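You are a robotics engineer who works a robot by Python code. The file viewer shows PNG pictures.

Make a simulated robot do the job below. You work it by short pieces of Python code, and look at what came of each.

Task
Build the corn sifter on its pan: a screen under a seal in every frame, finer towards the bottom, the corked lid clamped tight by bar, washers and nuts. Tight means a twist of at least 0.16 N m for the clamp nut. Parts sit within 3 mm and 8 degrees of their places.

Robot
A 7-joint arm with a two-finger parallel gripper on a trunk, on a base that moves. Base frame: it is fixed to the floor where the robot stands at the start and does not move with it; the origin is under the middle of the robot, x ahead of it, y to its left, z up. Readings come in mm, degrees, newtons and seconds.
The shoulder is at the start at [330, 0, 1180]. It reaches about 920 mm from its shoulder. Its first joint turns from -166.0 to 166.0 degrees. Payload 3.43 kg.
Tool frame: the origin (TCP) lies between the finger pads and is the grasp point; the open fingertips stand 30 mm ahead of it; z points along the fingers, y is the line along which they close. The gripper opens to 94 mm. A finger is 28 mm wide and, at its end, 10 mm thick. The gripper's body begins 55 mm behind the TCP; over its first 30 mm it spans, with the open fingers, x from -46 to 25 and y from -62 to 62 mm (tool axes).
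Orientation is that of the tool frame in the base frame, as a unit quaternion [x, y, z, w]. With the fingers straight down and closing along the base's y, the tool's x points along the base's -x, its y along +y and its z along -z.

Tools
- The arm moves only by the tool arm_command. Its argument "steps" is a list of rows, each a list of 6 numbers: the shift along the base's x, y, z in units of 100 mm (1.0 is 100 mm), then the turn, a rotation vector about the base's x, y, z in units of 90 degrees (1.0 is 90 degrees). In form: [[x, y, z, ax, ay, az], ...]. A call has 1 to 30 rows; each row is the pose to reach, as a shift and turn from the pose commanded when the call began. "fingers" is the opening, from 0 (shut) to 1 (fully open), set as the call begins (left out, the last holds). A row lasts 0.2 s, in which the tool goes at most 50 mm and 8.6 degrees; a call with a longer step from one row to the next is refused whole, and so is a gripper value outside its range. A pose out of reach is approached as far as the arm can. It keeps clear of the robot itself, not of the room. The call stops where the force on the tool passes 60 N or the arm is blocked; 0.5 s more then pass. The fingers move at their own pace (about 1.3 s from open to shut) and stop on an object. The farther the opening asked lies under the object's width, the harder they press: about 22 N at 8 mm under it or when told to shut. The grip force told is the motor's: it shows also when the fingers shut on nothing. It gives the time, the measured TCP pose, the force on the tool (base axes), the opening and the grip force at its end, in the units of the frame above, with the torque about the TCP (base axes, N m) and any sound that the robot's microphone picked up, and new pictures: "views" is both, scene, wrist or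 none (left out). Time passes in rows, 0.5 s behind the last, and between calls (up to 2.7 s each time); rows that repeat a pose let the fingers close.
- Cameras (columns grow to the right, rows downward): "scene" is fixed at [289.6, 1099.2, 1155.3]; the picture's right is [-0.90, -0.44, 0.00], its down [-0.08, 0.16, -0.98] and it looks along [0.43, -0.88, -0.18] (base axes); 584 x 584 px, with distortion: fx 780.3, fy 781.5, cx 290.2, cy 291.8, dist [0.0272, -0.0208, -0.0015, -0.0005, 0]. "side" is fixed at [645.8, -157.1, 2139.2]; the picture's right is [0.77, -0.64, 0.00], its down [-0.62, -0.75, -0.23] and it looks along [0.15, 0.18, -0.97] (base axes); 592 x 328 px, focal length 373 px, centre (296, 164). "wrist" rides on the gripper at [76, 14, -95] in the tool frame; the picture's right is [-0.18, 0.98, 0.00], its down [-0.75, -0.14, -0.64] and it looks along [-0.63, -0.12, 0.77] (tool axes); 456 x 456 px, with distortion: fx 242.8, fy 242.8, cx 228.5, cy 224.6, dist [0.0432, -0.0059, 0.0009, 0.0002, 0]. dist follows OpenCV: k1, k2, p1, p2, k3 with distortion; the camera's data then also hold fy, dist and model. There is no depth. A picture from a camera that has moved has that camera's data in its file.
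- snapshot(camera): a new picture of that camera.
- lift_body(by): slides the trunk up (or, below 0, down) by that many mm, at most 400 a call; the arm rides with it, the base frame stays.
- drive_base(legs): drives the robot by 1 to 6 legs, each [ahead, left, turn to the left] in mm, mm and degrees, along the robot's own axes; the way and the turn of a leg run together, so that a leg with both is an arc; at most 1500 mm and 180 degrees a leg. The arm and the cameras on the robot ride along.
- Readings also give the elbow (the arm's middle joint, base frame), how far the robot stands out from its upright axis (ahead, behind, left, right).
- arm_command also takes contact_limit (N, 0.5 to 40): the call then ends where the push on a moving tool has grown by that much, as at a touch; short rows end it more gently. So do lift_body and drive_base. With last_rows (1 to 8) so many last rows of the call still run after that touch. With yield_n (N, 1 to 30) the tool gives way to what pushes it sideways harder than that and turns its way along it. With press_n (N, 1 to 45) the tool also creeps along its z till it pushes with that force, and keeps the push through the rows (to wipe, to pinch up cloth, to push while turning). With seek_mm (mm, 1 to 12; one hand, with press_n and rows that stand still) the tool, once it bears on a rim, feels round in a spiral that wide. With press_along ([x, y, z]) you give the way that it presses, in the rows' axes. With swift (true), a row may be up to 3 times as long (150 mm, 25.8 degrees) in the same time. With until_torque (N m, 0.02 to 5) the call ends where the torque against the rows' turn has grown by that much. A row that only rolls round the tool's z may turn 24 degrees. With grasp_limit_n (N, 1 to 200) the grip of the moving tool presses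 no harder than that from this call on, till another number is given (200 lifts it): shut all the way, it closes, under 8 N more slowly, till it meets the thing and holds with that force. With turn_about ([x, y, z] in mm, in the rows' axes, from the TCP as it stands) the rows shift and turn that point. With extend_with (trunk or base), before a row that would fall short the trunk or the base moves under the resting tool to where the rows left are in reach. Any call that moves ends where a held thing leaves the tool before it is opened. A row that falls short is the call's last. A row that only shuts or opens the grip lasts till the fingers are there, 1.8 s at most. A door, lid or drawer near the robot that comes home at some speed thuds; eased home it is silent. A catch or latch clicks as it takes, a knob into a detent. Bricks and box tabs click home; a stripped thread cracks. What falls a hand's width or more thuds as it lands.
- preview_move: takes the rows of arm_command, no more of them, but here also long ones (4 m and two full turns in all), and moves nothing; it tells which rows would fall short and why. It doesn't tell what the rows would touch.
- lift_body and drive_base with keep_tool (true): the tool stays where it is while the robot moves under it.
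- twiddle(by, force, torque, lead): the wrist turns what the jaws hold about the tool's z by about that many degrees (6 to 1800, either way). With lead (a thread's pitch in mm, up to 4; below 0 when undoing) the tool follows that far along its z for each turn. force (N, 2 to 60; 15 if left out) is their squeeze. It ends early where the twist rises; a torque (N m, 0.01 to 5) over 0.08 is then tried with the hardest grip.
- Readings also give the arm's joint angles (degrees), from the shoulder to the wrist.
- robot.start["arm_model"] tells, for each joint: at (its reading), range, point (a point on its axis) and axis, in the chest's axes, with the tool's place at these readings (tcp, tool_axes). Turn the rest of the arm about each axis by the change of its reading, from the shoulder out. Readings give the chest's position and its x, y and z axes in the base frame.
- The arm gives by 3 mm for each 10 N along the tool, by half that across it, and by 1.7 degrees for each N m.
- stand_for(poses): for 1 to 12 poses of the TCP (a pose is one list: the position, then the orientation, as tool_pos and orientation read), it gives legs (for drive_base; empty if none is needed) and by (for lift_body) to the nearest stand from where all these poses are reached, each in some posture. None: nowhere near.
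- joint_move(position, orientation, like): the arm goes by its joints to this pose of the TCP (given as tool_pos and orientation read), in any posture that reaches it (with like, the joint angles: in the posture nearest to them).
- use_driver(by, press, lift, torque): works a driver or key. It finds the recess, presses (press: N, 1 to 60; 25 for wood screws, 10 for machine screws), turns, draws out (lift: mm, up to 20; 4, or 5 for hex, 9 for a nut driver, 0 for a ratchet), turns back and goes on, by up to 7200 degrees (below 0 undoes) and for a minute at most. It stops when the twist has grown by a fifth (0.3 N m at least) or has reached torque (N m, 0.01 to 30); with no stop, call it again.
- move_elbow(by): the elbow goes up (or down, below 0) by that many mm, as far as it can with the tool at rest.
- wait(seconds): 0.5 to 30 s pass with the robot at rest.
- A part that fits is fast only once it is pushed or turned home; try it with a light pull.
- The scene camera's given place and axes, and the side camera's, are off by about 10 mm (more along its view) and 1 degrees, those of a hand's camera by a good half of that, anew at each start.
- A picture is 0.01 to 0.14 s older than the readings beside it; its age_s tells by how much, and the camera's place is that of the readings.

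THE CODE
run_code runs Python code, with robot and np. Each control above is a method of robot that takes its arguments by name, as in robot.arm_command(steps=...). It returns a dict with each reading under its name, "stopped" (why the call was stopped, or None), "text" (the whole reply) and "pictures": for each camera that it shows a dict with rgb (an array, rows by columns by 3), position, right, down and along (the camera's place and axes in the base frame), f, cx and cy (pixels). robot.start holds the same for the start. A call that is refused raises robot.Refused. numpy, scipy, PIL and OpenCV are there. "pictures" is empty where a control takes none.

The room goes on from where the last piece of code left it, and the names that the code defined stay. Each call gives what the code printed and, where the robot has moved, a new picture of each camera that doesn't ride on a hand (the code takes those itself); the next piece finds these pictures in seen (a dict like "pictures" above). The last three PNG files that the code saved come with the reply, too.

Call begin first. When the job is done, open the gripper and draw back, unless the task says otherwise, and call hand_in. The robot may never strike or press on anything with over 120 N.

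Request:
begin()

```text
The code runs in /workdir/runs/start0.
time: 0.0
tool_pos: [389.2, -373.5, 1131.4]
orientation: [0.0, 1.0, 0.001, 0.0]
force: [0.3, 0.5, 0.8]
ft_torque: [0.01, 0.01, -0.04]
grip_width: 94.0
grip_force: 0.0
joint angles: [29.4, 89.2, 63.4, 110.3, -99.1, -115.2, -141.6]
elbow: [636.7, -209.5, 1189.8]
trunk travel left (down, up): [-375.0, 235.0]
robot x, y, heading: [3.1, 0.3, 0.2]
stands out: [717.0, 450.0, 290.0, 479.0]
chest position: [330.1, -0.4, 1178.8]
chest axes: [[1.0, 0.0, -0.0002], [0.0, 1.0, 0.0001], [0.0002, -0.0001, 1.0]]
at 0 s; pictures: scene, side
```

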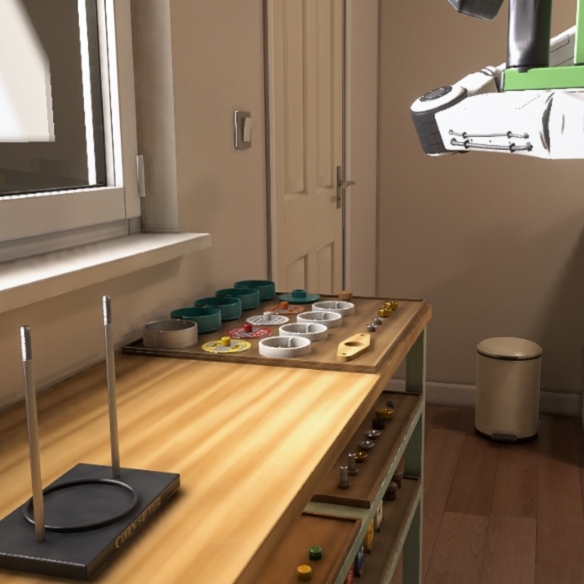

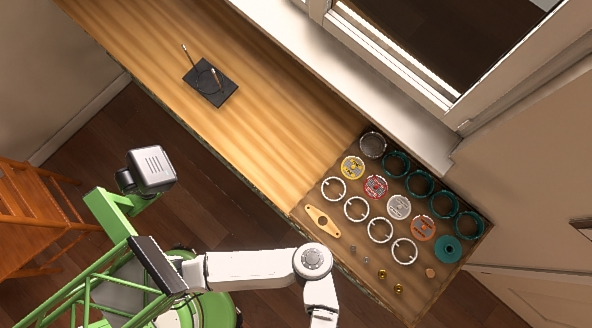

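```python
import numpy as np, cv2
from PIL import Image
s=robot.start
for k,v in s.items():
    if k not in('pictures','text'): print(k,v)
for k,p in s['pictures'].items():
    print(k,{a:b for a,b in p.items() if a!='rgb'})
def save(img,name,scale=1,box=None):
    im=Image.fromarray(img)
    if box: im=im.crop(box)
    if scale!=1: im=im.resize((int(im.width*scale),int(im.height*scale)),Image.BICUBIC)
    im.save(name)
save(s['pictures']['scene']['rgb'],'a.png',3.5,(110,260,440,400))
save(s['pictures']['side']['rgb'],'b.png',4.5,(280,110,510,328))
r=robot.snapshot(camera='wrist')
print(r.keys())
p=r['pictures']['wrist'];print({a:b for a,b in p.items() if a!='rgb'})
save(p['rgb'],'c.png',2)
```

```text
stopped None
time 0.0
tool_pos [389.2, -373.5, 1131.4]
orientation [0.0, 1.0, 0.001, 0.0]
force [0.3, 0.5, 0.8]
ft_torque [0.01, 0.01, -0.04]
grip_width 94.0
grip_force 0.0
joint angles [29.4, 89.2, 63.4, 110.3, -99.1, -115.2, -141.6]
elbow [636.7, -209.5, 1189.8]
trunk travel left (down, up) [-375.0, 235.0]
robot x, y, heading [3.1, 0.3, 0.2]
stands out [717.0, 450.0, 290.0, 479.0]
chest position [330.1, -0.4, 1178.8]
chest axes [[1.0, 0.0, -0.0002], [0.0, 1.0, 0.0001], [0.0002, -0.0001, 1.0]]
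arm_model {'at': [29.36, 89.18, 63.38, 110.33, -99.07, -115.17, -141.56], 'range': [[-164.0, 164.0], [-66.0, 124.0], [-147.0, 147.0], [2.0, 147.0], [-164.0, 164.0], [-115.0, 115.0], [-172.0, 172.0]], 'point': [[-0.2, 0.1, 100.3], [-0.2, 0.1, 0.3], [96.8, -54.5, -1.3], [306.9, -211.1, 11.9], [257.3, -297.9, 62.0], [58.6, -373.3, 157.0], [58.6, -373.3, 87.0]], 'axis': [[0.0002, -0.0001, -1.0], [-0.4903, -0.8716, 0.0], [0.8715, -0.4902, -0.0141], [-0.2306, -0.3844, -0.8939], [-0.7086, -0.5632, 0.425], [-0.6222, 0.7829, 0.0002], [0.0001, 0.0003, -1.0]], 'slides': [False, False, False, False, False, False, False], 'tcp': [58.6, -373.2, -48.0], 'tool_axes': [[-1.0, -0.0006, -0.0001], [-0.0006, 1.0, 0.0003], [0.0001, 0.0003, -1.0]]}
scene {'position': array([ 289.6, 1099.2, 1155.3]), 'right': array([-0.897, -0.442,  0.   ]), 'down': array([-0.0779,  0.1582, -0.9843]), 'along': array([ 0.435 , -0.883 , -0.1764]), 'f': 780.3, 'cx': 290.2, 'cy': 291.8, 'fy': 781.5, 'dist': array([ 0.0272, -0.0208, -0.0015, -0.0005,  0.    ]), 'model': 'radial', 'age_s': 0.117}
wrist {'position': array([ 312.8, -358.8, 1226.1]), 'right': array([1.832e-01, 9.831e-01, 5.000e-04]), 'down': array([ 0.7534, -0.1408,  0.6423]), 'along': array([ 0.6314, -0.1173, -0.7665]), 'f': 242.8, 'cx': 228.5, 'cy': 224.6, 'fy': 242.8, 'dist': array([ 0.0432, -0.0059,  0.0009,  0.0002,  0.    ]), 'model': 'radial', 'age_s': 0.019}
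side {'position': array([ 645.8, -157.1, 2139.2]), 'right': array([ 0.7692, -0.639 ,  0.    ]), 'down': array([-0.6219, -0.7486, -0.2296]), 'along': array([ 0.1467,  0.1766, -0.9733]), 'f': 372.6, 'cx': 296.0, 'cy': 164.0, 'age_s': 0.088}
dict_keys(['stopped', 'text', 'taken', 'pictures'])
{'position': array([ 312.8, -358.8, 1226.1]), 'right': array([1.832e-01, 9.831e-01, 5.000e-04]), 'down': array([ 0.7534, -0.1408,  0.6423]), 'along': array([ 0.6314, -0.1173, -0.7665]), 'f': 242.8, 'cx': 228.5, 'cy': 224.6, 'fy': 242.8, 'dist': array([ 0.0432, -0.0059,  0.0009,  0.0002,  0.    ]), 'model': 'radial', 'age_s': 0.019}
at 0 s; pictures: a.png, b.png, c.png
```

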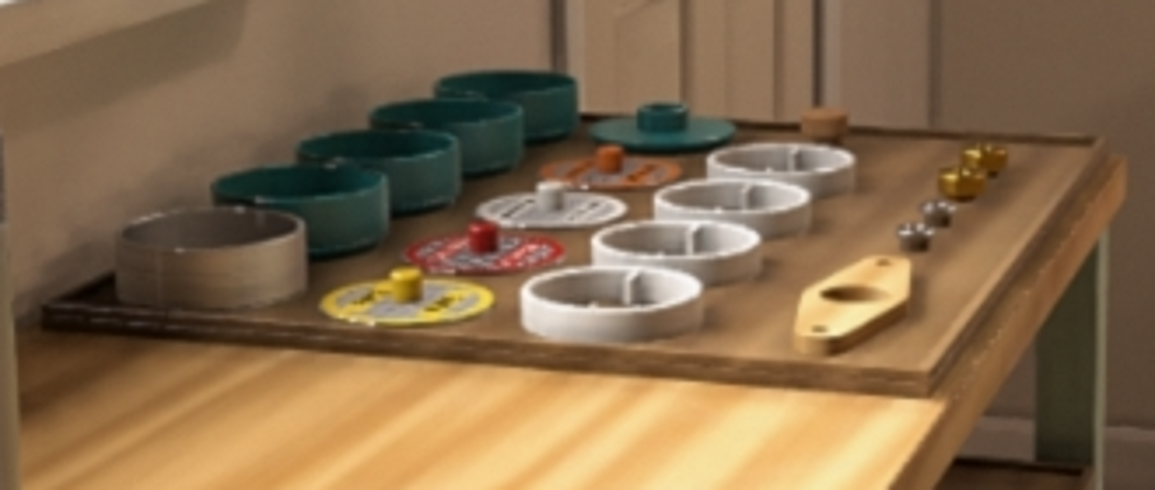

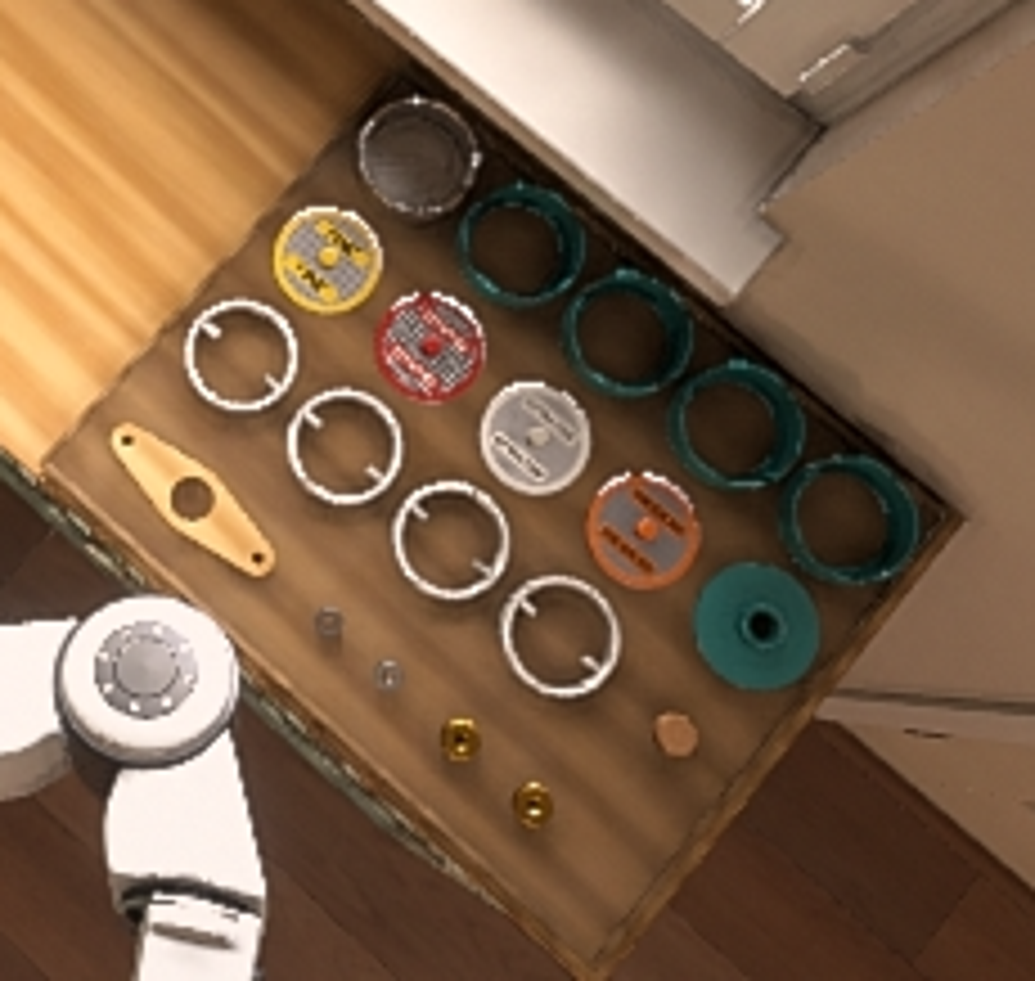

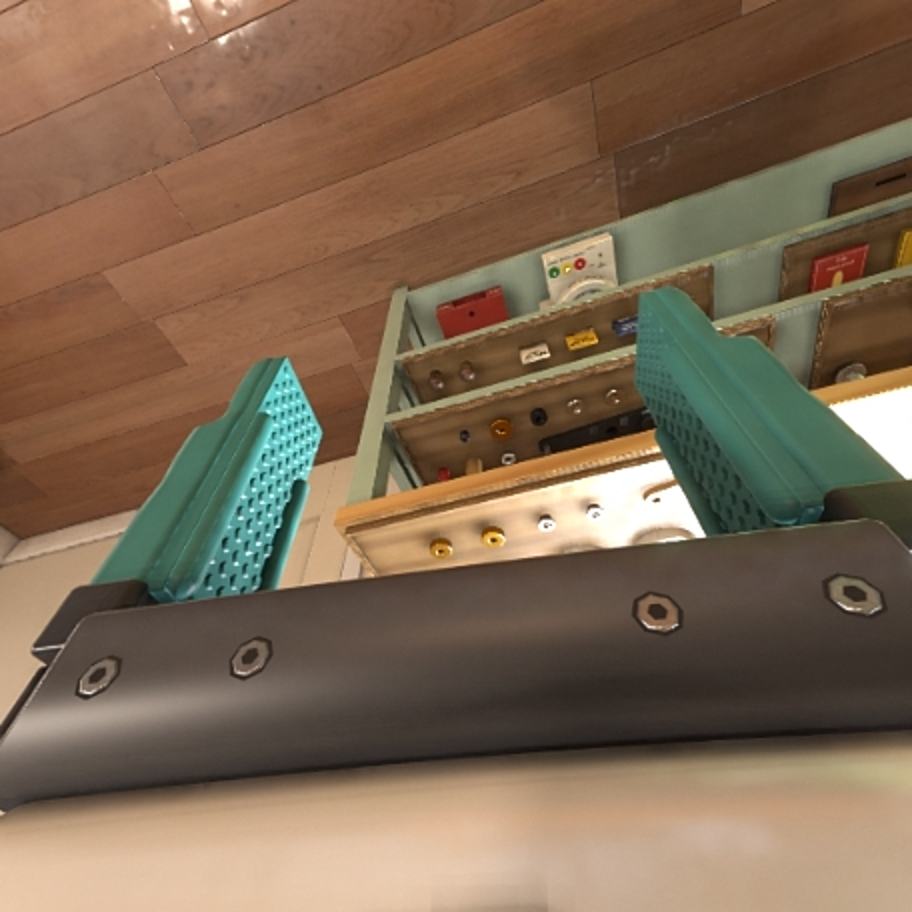

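```python
from scipy.spatial.transform import Rotation as Rot
from scipy.optimize import least_squares
def K_of(p): return np.array([[p['f'],0,p['cx']],[0,p.get('fy',p['f']),p['cy']],[0,0,1.]])
def D_of(p): return np.array(p.get('dist',np.zeros(5)),float)
def Rc(p):
    M=np.array([p['right'],p['down'],p['along']],float)
    U,S,Vt=np.linalg.svd(M); return U@Vt
def ray(p,uv):
    n=cv2.undistortPoints(np.array(uv,float).reshape(-1,1,2),K_of(p),D_of(p)).reshape(-1,2)
    d=np.c_[n,np.ones(len(n))]@Rc(p)
    d/=np.linalg.norm(d,axis=1)[:,None]
    return d if np.ndim(uv)>1 else d[0]
def proj(p,X):
    X=np.atleast_2d(np.array(X,float))
    c=(X-p['position'])@Rc(p).T
    x=c[:,0]/c[:,2];y=c[:,1]/c[:,2];r2=x*x+y*y
    k1,k2,p1,p2,k3=D_of(p)
    f=1+k1*r2+k2*r2**2+k3*r2**3
    xd=x*f+2*p1*x*y+p2*(r2+2*x*x); yd=y*f+p1*(r2+2*y*y)+2*p2*x*y
    return np.c_[xd*p['f']+p['cx'],yd*p.get('fy',p['f'])+p['cy']]
def onz(p,uv,z):
    d=ray(p,uv);o=np.array(p['position'],float)
    t=(z-o[2])/d[...,2]
    return o+d*np.asarray(t)[...,None]
def tri(obs):
    A=np.zeros((3,3));b=np.zeros(3)
    for p,uv in obs:
        d=ray(p,uv);M=np.eye(3)-np.outer(d,d);A+=M;b+=M@np.array(p['position'],float)
    X=np.linalg.solve(A,b)
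    return X,[np.round(proj(p,X)[0]-uv,1) for p,uv in obs]
SC=s['pictures']['scene'];SD=s['pictures']['side']
a=lambda x,y:(110+x/3.5,260+y/3.5)
b=lambda x,y:(280+x/4.5,110+y/4.5)
pairs={'yel':(a(405,272),b(330,256)),'red':(a(483,224),b(431,346)),'wh':(a(550,186),b(539,437)),'or':(a(611,149),b(648,527)),
'lid':(a(662,107),b(762,626)),'cork':(a(825,112),b(677,733)),'nut1':(a(962,170),b(460,739)),'nut2':(a(984,148),b(532,804)),'barhole':(a(855,292),b(190,498)),
'pan':(a(211,226),b(420,157)),'traycorner':(a(932,380),b(42,468)),
'rod1':((106,297),(183,45)),'rod2':((25,328),(183,45)),'rod1b':((106,297),(212,69))}
for k,(u,v) in pairs.items(): print(k,*[np.round(x,0) if i==0 else x for i,x in enumerate(tri([(SC,u),(SD,v)]))])
save(SD['rgb'],'a.png',8,(160,30,260,120))
save(SC['rgb'],'b.png',3,(0,280,220,584))
```

```text
yel [992. -61. 831.] [array([-1.6, -0.4]), array([-0.3,  0.7])]
red [1005. -166.  834.] [array([-1.1, -0.3]), array([-0.2,  0.6])]
wh [1021. -273.  833.] [array([-1.2, -0.3]), array([-0.3,  0.7])]
or [1035. -377.  836.] [array([-1.9, -0.4]), array([-0.5,  1.1])]
lid [1049. -483.  844.] [array([-1. , -0.2]), array([-0.3,  0.6])]
cork [ 943. -497.  847.] [array([-2. , -0.3]), array([-0.6,  1.2])]
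nut1 [ 817. -400.  838.] [array([-2.6, -0.2]), array([-0.8,  1.4])]
nut2 [ 826. -467.  839.] [array([-2.5, -0.2]), array([-0.8,  1.4])]
barhole [ 779. -136.  827.] [array([-3. , -0.4]), array([-0.7,  1.3])]
pan [1099.  -47.  847.] [array([-0.8, -0.3]), array([-0.1,  0.4])]
traycorner [705. -43. 815.] [array([-3.7, -0.4]), array([-0.9,  1.4])]
rod1 [ 762.  567. 1038.] [array([-27.8, -12. ]), array([-1.4,  8.2])]
rod2 [ 786.  610. 1006.] [array([-0.9, -0.4]), array([-0. ,  0.2])]
rod1b [ 808.  475. 1009.] [array([-0.4, -0.1]), array([-0. ,  0.1])]
at 0 s; pictures: a.png, b.png
```

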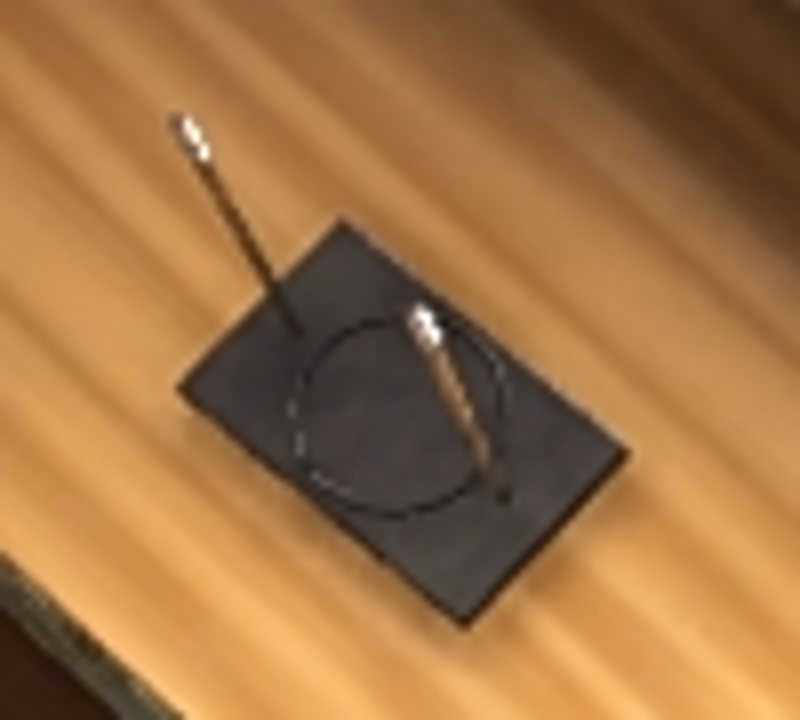

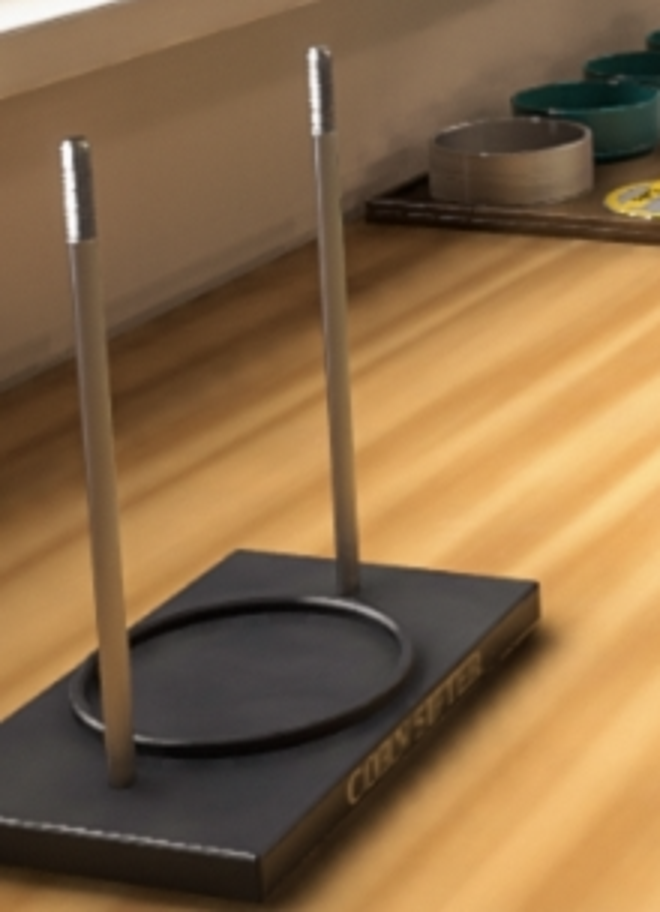

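```python
print('sill',tri([(SC,(210,235)),(SD,b(728,305))]))
for k,uv in {'fr1':b(522,243),'fr2':b(627,332),'fr3':b(737,423),'fr4':b(850,518),'s1':b(241,354),'s2':b(345,446),'s3':b(451,540),'s4':b(560,636),'w1':b(329,622),'w2':b(388,675)}.items():
    print(k,onz(SD,uv,840).round())
print('edge',onz(SD,(60,0),808),onz(SD,(130,76),808),onz(SD,(285,213),808),onz(SD,(410,325),808))
print('sill edge',onz(SD,(226,0),950),onz(SD,b(728,305),950))
def quat(yaw,tilt=0):
    # yaw: rotation about base z of default down pose; 
    return (Rot.from_euler('z',yaw,degrees=True)*Rot.from_euler('y',tilt,degrees=True)*Rot.from_quat([0,1,0,0])).as_quat()
q=list(quat(7.5))
print(robot.stand_for(poses=[[1150,-470,840]+q,[1100,-47,840]+q,[797,542,850]+q,[797,542,1060]+q]))
print(robot.stand_for(poses=[[1150,-470,840]+q,[1100,-47,840]+q,[820,-400,840]+q]))
print(robot.stand_for(poses=[[797,542,850]+q,[797,542,1060]+q]))
save(SD['rgb'],'a.png',3,(0,100,360,328))
```

```text
sill (array([1148.13611884, -274.54994459,  984.79105595]), [array([1.5, 0.5]), array([ 0.4, -0.9])])
fr1 [1117. -150.  840.]
fr2 [1131. -256.  840.]
fr3 [1147. -362.  840.]
fr4 [1162. -469.  840.]
s1 [886. -75. 840.]
s2 [ 901. -181.  840.]
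s3 [ 915. -286.  840.]
s4 [ 930. -391.  840.]
w1 [ 803. -272.  840.]
w2 [ 811. -329.  840.]
edge [ 543.93277546 1233.07447683  808.        ] [574.69055127 767.16852289 808.        ] [701.79891592 -28.3947657  808.        ] [ 786.45051482 -582.08256637  808.        ]
sill edge [1022.02876909  696.63464131  950.        ] [1160.17865196 -279.53796359  950.        ]
{'stopped': None, 'text': 'legs: [[375.0, 0.0, 0.0]]\nby: 0.0', 'legs': [[375.0, 0.0, 0.0]], 'by': 0.0, 'pictures': {}}
{'stopped': None, 'text': 'legs: [[375.0, -150.0, 0.0]]\nby: 0.0', 'legs': [[375.0, -150.0, 0.0]], 'by': 0.0, 'pictures': {}}
{'stopped': None, 'text': 'legs: [[75.0, 150.0, 0.0]]\nby: 0.0', 'legs': [[75.0, 150.0, 0.0]], 'by': 0.0, 'pictures': {}}
at 0 s; pictures: scene, side, a.png
```

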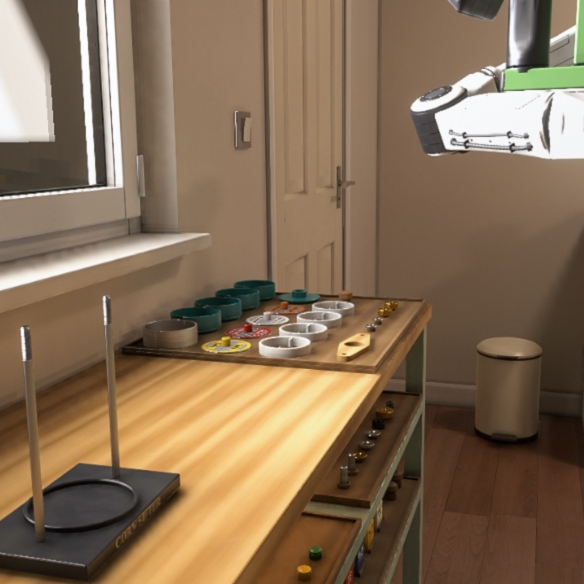

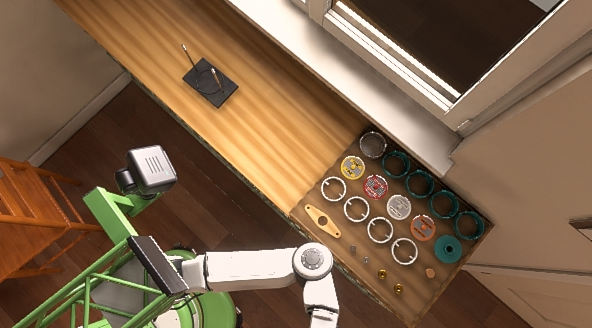

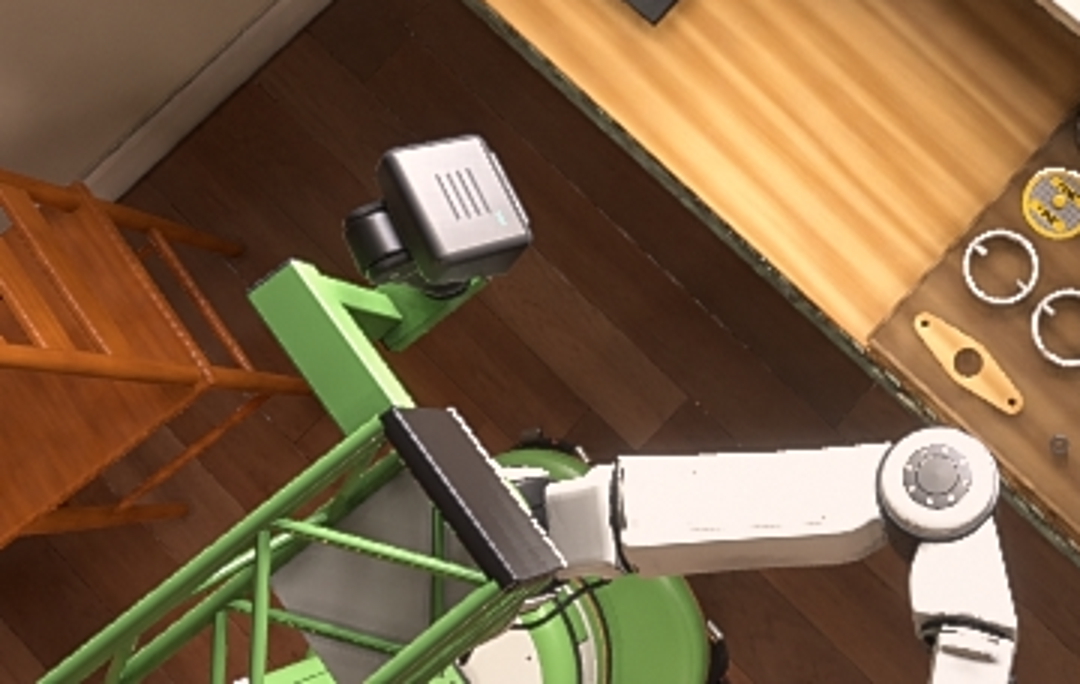

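```python
print(onz(SD,(239,318),100),onz(SD,(183,246),100),onz(SD,(176,176),1450))
last=dict(s)
def upd(r):
    global last
    if 'tool_pos' in r: last=r
    return r
def cur(): return np.array(last['tool_pos'],float),Rot.from_quat(last['orientation'])
def brief(r):
    print('pos',r['tool_pos'],'q',r['orientation'],'F',r['force'],'T',r['ft_torque'],'w',r['grip_width'],r['grip_force'],'stop',r['stopped'],'J',r['joint angles'],'elb',r['elbow'], {k:v for k,v in r.items() if 'sound' in k or 'heard' in k})
def rows_to(P,R=None,step=40,ang=7.5,hold=0,p0=None,R0=None):
    if p0 is None: p0,R0=cur()
    if R is None: R=R0
    d=np.array(P,float)-p0; rv=(R*R0.inv()).as_rotvec(degrees=True)
    n=int(max(1,np.ceil(np.linalg.norm(d)/step),np.ceil(np.linalg.norm(rv)/ang)))
    rows=[list(d*(i+1)/n/100)+list(rv*(i+1)/n/90) for i in range(n)]
    return rows+[rows[-1]]*hold
def RQ(yaw,tilt=0): return Rot.from_quat(quat(yaw,tilt))
print(robot.preview_move(steps=rows_to([750,-250,1080],RQ(7.5,0)))['text'])
print(robot.preview_move(steps=rows_to([750,-250,1080],RQ(7.5,25)))['text'])
print(RQ(7.5,25).as_matrix().round(2))
```

```text
[ 210.51157326 -224.03680093  100.        ] [200.75801804 252.49475417 100.        ] [ 560.72953435   94.70350477 1450.        ]
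every row is in reach
every row is in reach
[[-0.9  -0.13 -0.42]
 [-0.12  0.99 -0.06]
 [ 0.42 -0.   -0.91]]
at 0 s; pictures: scene, side
```

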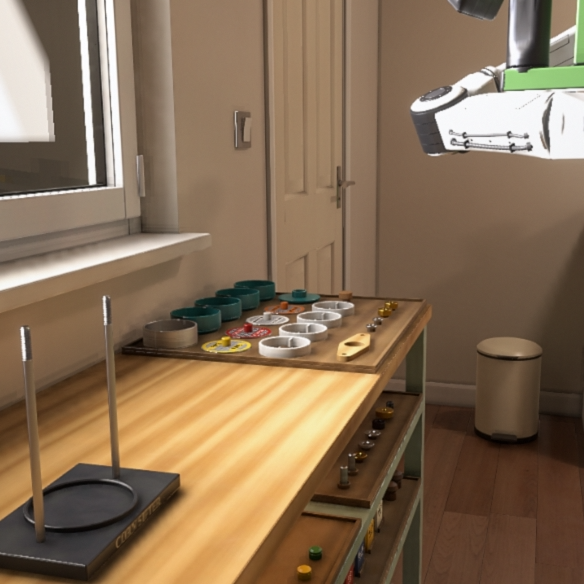

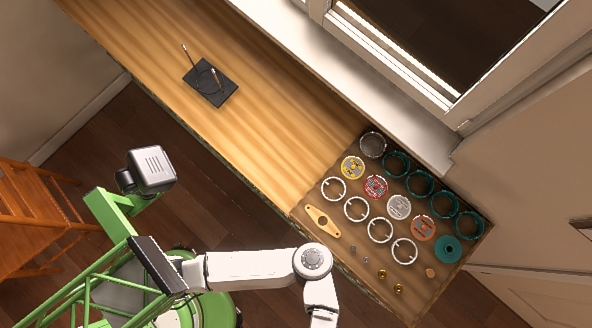

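```python
def go(P,R=None,step=40,ang=7.5,hold=0,**kw):
    rows=rows_to(P,R,step,ang,hold)
    while len(rows)>30:
        raise Exception('too many rows')
    r=upd(robot.arm_command(steps=rows,**kw)); return r
shots=[]
def snap(name=None,scale=2,cam='wrist',box=None):
    p=robot.snapshot(camera=cam)['pictures'][cam]
    p['tcp']=cur()[0];p['R']=cur()[1]
    if cam=='wrist': shots.append(p)
    if name: save(p['rgb'],name,scale,box)
    return p
r=go([750,-250,1080],RQ(7.5,0));print(r['text'])
p=snap('a.png')
```

```text
time: 2.5
tool_pos: [748.7, -247.1, 1079.4]
orientation: [-0.067, 0.998, -0.002, 0.0]
force: [0.4, 0.4, -0.3]
ft_torque: [0.02, -0.02, 0.01]
grip_width: 94.0
grip_force: 0.1
joint angles: [-17.2, 95.7, 79.4, 91.4, -96.0, -100.1, -82.8]
elbow: [693.7, 74.0, 1220.3]
joints allow a turn about the tool's z of: [250.0, -90.0]
trunk travel left (down, up): [-375.0, 235.0]
robot x, y, heading: [3.1, 0.3, 0.2]
stands out: [857.0, 450.0, 290.0, 310.0]
chest position: [330.0, 0.8, 1179.0]
chest axes: [[1.0, -0.0001, -0.0002], [0.0001, 1.0, 0.0], [0.0002, 0.0, 1.0]]
at 3 s; pictures: scene, side, a.png
```

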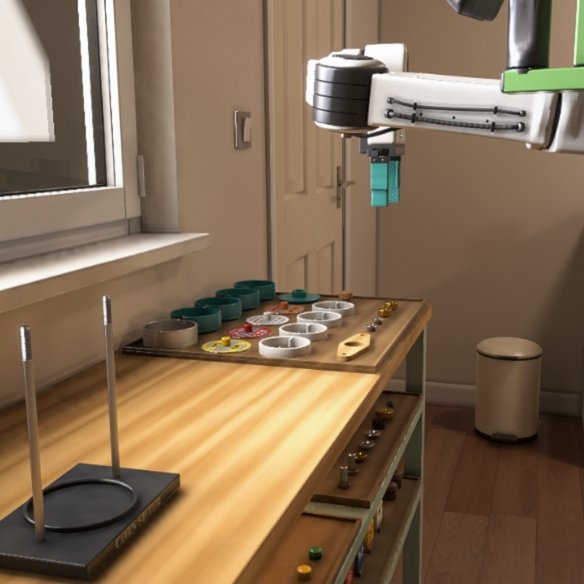

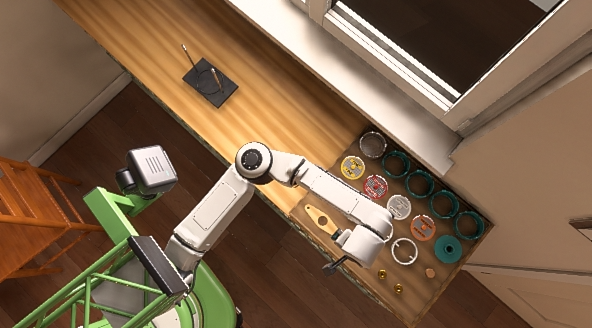

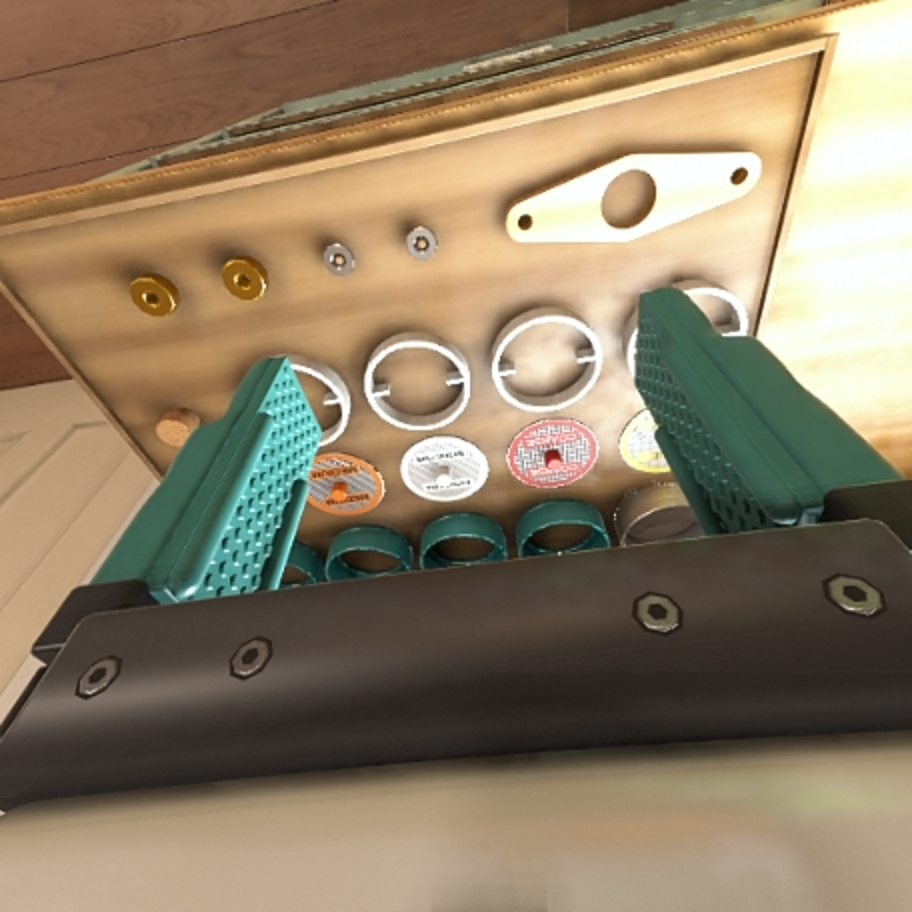

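```python
r=upd(robot.drive_base(legs=[[250,-50,0]]));print(r['text'])
p=snap('a.png')
```

```text
time: 5.4
tool_pos: [998.4, -289.3, 1080.4]
orientation: [-0.07, 0.998, -0.002, 0.001]
force: [-0.3, 0.1, 0.4]
ft_torque: [0.01, -0.01, -0.01]
grip_width: 94.0
grip_force: 0.0
joint angles: [-17.2, 95.7, 79.4, 91.5, -96.0, -100.1, -83.0]
elbow: [938.2, 30.1, 1223.4]
trunk travel left (down, up): [-374.0, 236.0]
robot x, y, heading: [250.1, -51.8, 0.4]
stands out: [856.0, 450.0, 314.0, 318.0]
chest position: [578.4, -46.4, 1178.5]
chest axes: [[1.0, 0.0061, -0.0003], [-0.0061, 1.0, 0.0], [0.0003, 0.0, 1.0]]
at 5 s; pictures: scene, side, a.png
```

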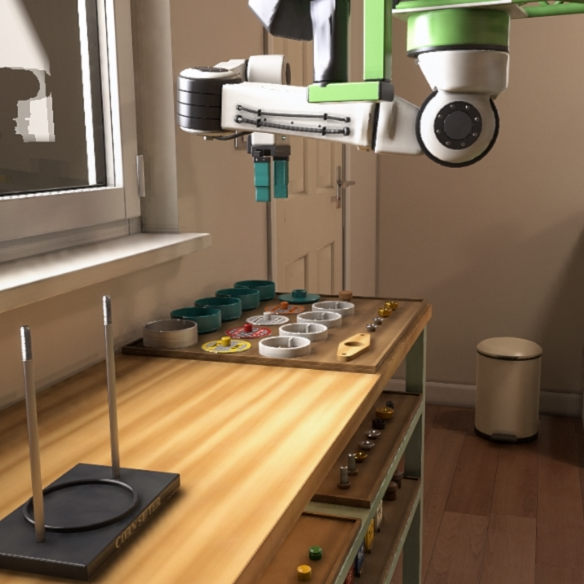

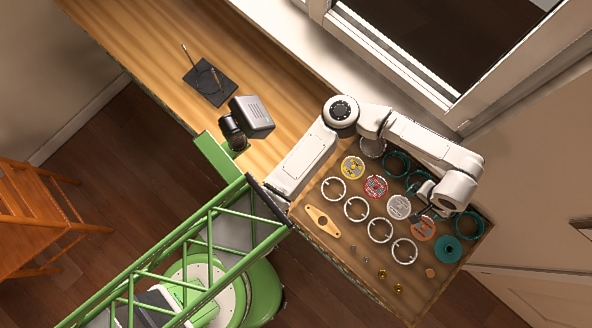

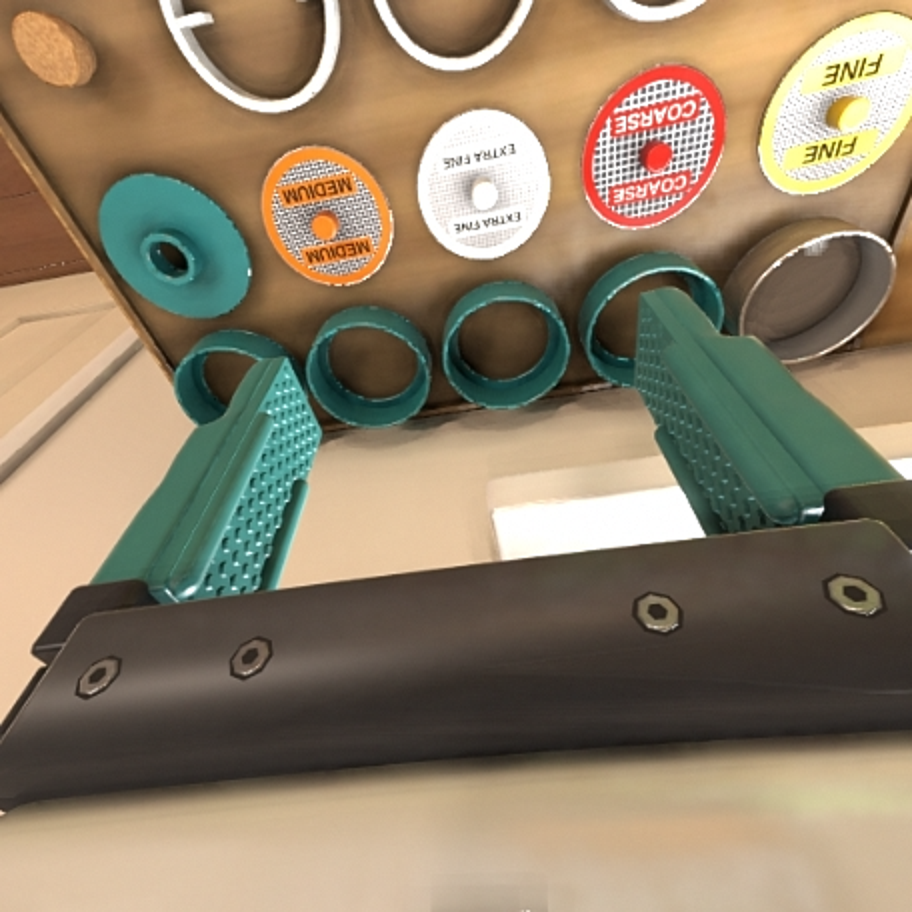

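```python
r=go([1050,-350,930],RQ(7.5,0));brief(r);snap('a.png')
r=go([1020,-120,930],RQ(7.5,0));brief(r);snap('b.png')
r=go([870,-230,910],RQ(7.5,0));brief(r);snap('c.png')
```

```text
pos [1048.1, -351.9, 929.4] q [-0.066, 0.998, 0.0, -0.002] F [0.5, -0.6, -0.7] T [0.03, -0.04, -0.03] w 94.0 0.2 stop None J [-6.8, 85.0, 89.8, 74.8, -85.3, -88.9, -75.1] elb [947.8, -37.2, 1143.1] {}
pos [1024.7, -118.1, 930.8] q [-0.066, 0.998, -0.001, 0.004] F [0.0, 0.5, -0.1] T [-0.01, 0.01, 0.01] w 94.0 0.2 stop None J [-42.4, 84.4, 91.8, 101.2, -83.7, -89.1, -66.0] elb [872.5, 173.4, 1142.1] {}
pos [867.1, -231.4, 911.2] q [-0.066, 0.998, 0.001, -0.002] F [0.2, 0.0, 0.3] T [-0.01, 0.0, -0.01] w 94.0 0.0 stop None J [-28.1, 80.6, 94.4, 121.9, -79.8, -91.5, -101.3] elb [915.4, 93.4, 1114.2] {}
at 11 s; pictures: scene, side, a.png, b.png, c.png
```

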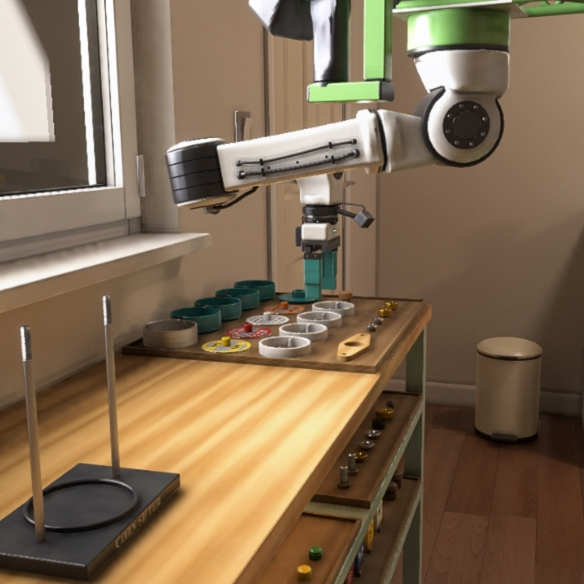

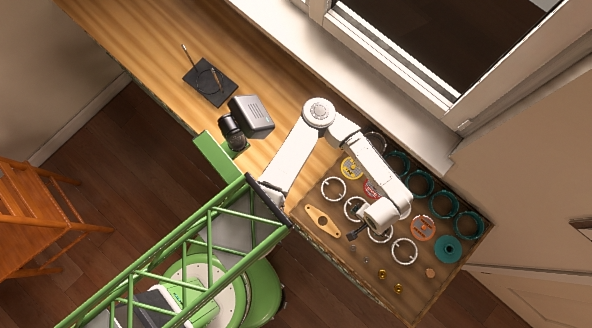

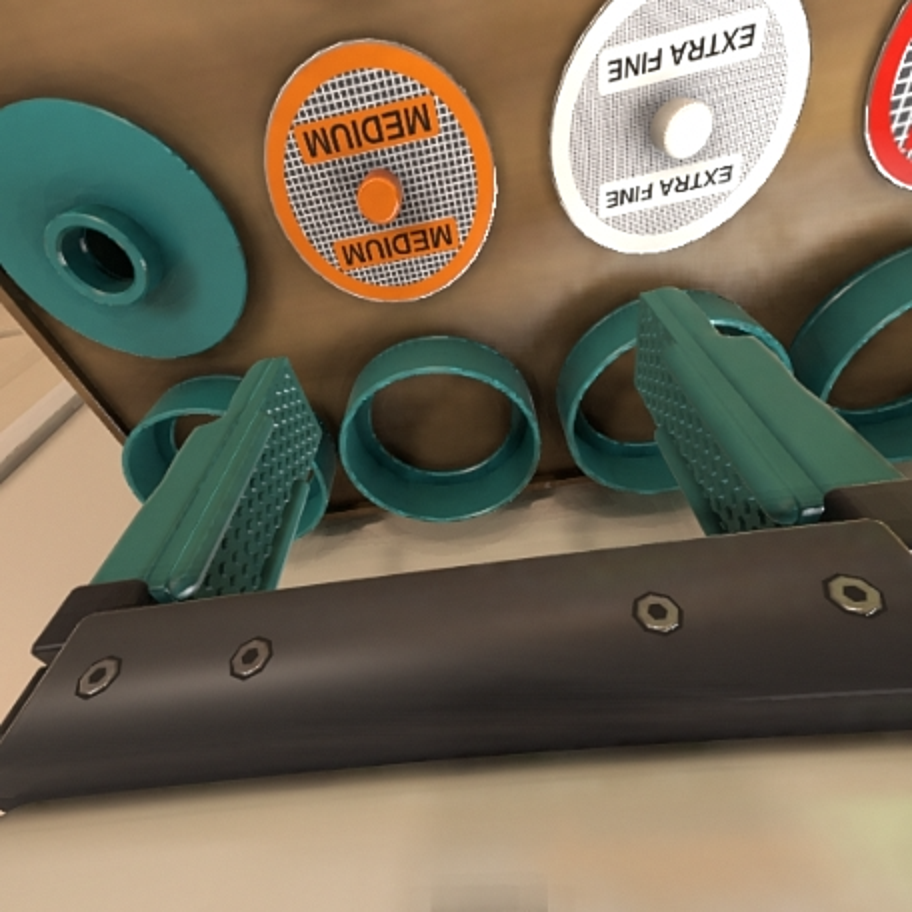

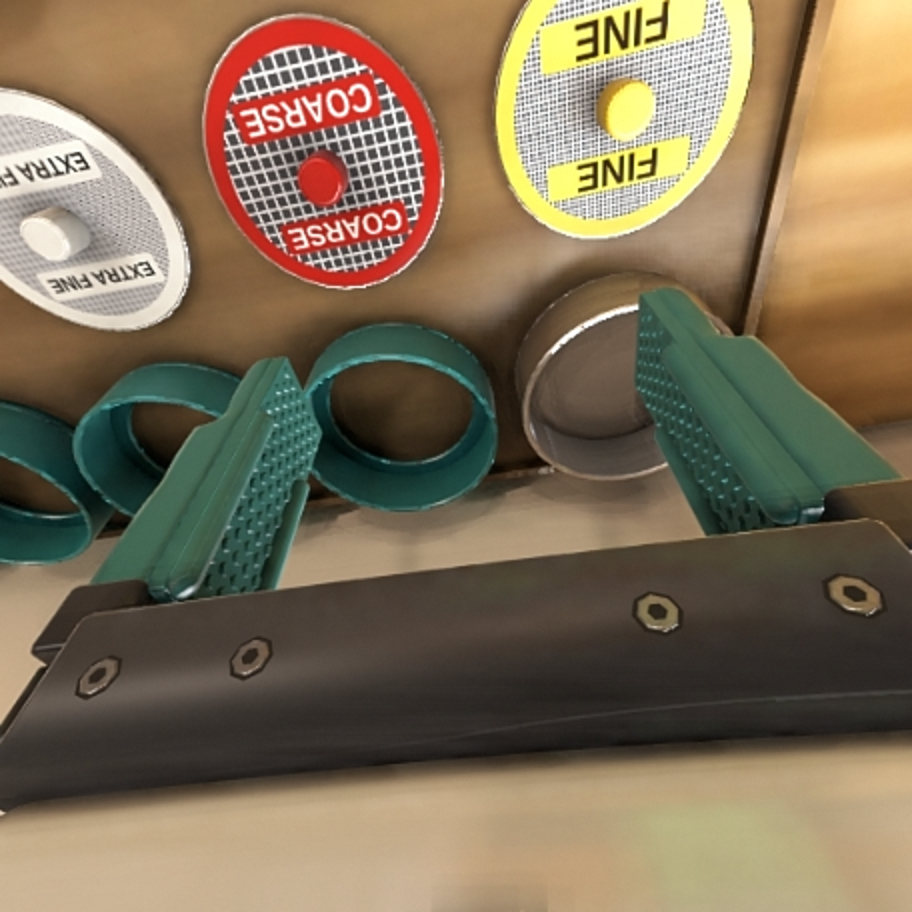

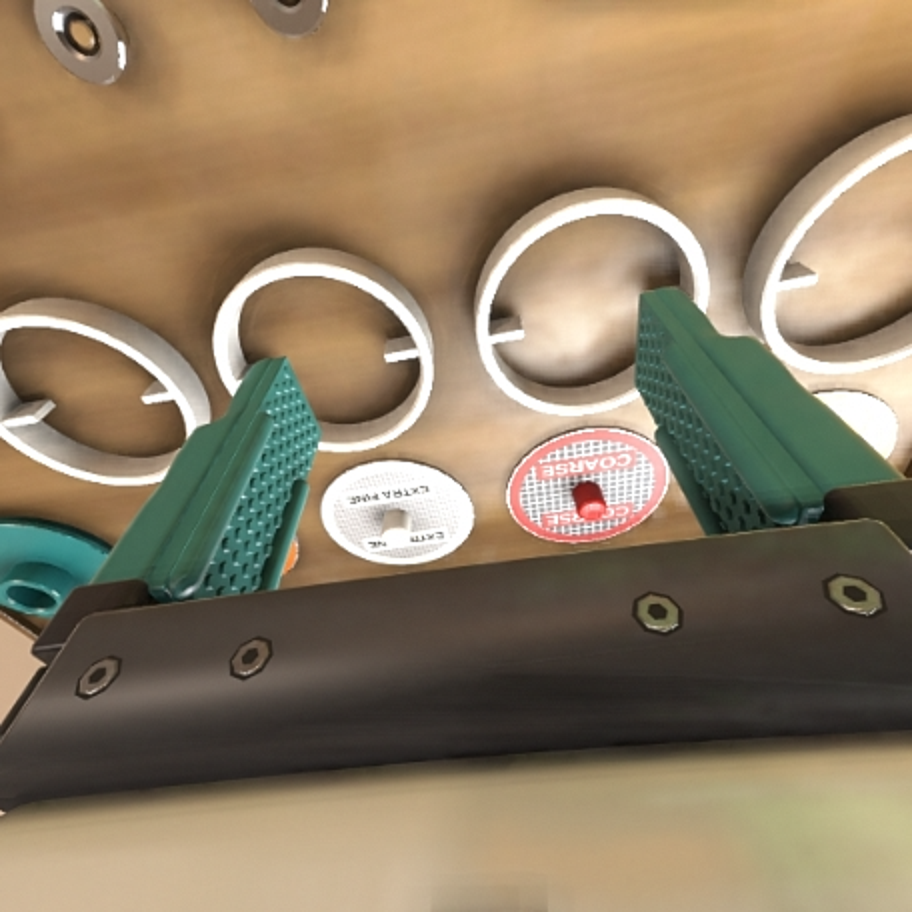

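```python
r=upd(robot.wait(seconds=1));brief(r)
r=upd(robot.wait(seconds=1));brief(r)
def settle(P,R=None,tol=0.4,n=3,**kw):
    for i in range(n):
        p0,R0=cur()
        e=np.linalg.norm(np.array(P)-p0); ea=0 if R is None else np.degrees((R*R0.inv()).magnitude())
        if e<tol and ea<0.2: break
        r=go(P,R,hold=2,**kw)
        if r['stopped']: print('STOP',r['stopped']);break
    return last
cal=[]
for P,yaw,tilt in [([960,-220,930],7.5,0),([990,-200,920],50,0),([990,-210,920],90,0),([980,-230,920],-40,0),([990,-200,920],-85,0)]:
    r=go(P,RQ(yaw,tilt),hold=3);brief(r)
    cal.append(snap())
im=np.vstack([np.hstack([c['rgb'] for c in cal[:3]]),np.hstack([c['rgb'] for c in cal[3:5]+cal[:1]])]);save(im,'a.png')
```

```text
pos [867.0, -231.4, 910.8] q [-0.066, 0.998, 0.001, -0.003] F [0.3, -0.8, -0.5] T [0.01, 0.0, -0.01] w 94.0 0.0 stop None J [-28.1, 80.5, 94.4, 121.8, -79.9, -91.4, -101.1] elb [915.4, 93.4, 1114.2] {}
pos [867.1, -231.4, 910.9] q [-0.066, 0.998, 0.001, -0.003] F [-0.5, -1.0, 0.4] T [0.01, 0.02, 0.0] w 94.0 0.1 stop None J [-28.1, 80.5, 94.4, 121.8, -79.9, -91.4, -101.1] elb [915.4, 93.4, 1114.2] {}
pos [960.8, -218.9, 930.2] q [-0.061, 0.998, -0.001, 0.002] F [0.7, -1.3, -0.4] T [-0.02, -0.01, 0.03] w 94.0 0.1 stop None J [-30.1, 84.3, 91.3, 107.8, -83.9, -90.4, -84.4] elb [915.9, 105.6, 1137.1] {}
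pos [989.6, -201.1, 919.4] q [-0.424, 0.906, 0.0, 0.0] F [-0.6, 0.4, -0.1] T [0.0, 0.01, 0.0] w 94.0 0.0 stop None J [-32.1, 81.2, 90.7, 103.2, -81.3, -91.3, -120.9] elb [908.1, 115.8, 1125.3] {}
pos [989.8, -210.2, 917.7] q [0.709, -0.705, -0.002, 0.003] F [-0.5, 0.1, -0.6] T [-0.02, -0.06, 0.05] w 94.0 0.0 stop None J [-30.8, 78.3, 88.2, 102.4, -79.1, -94.2, -160.9] elb [912.3, 110.1, 1107.5] {}
pos [980.3, -229.6, 920.8] q [0.343, 0.939, -0.005, 0.0] F [-0.1, -0.6, 0.3] T [0.0, -0.01, 0.04] w 94.0 0.1 stop None J [-28.1, 84.7, 93.2, 102.9, -84.4, -87.7, -34.6] elb [921.3, 93.9, 1140.3] {}
pos [989.2, -200.5, 921.3] q [0.677, 0.736, 0.005, 0.001] F [-0.5, 0.5, -0.1] T [-0.01, 0.01, 0.02] w 94.0 0.0 stop None J [-31.9, 85.1, 94.5, 103.3, -83.8, -86.9, 13.7] elb [908.7, 119.7, 1148.4] {}
at 24 s; pictures: scene, side, a.png
```

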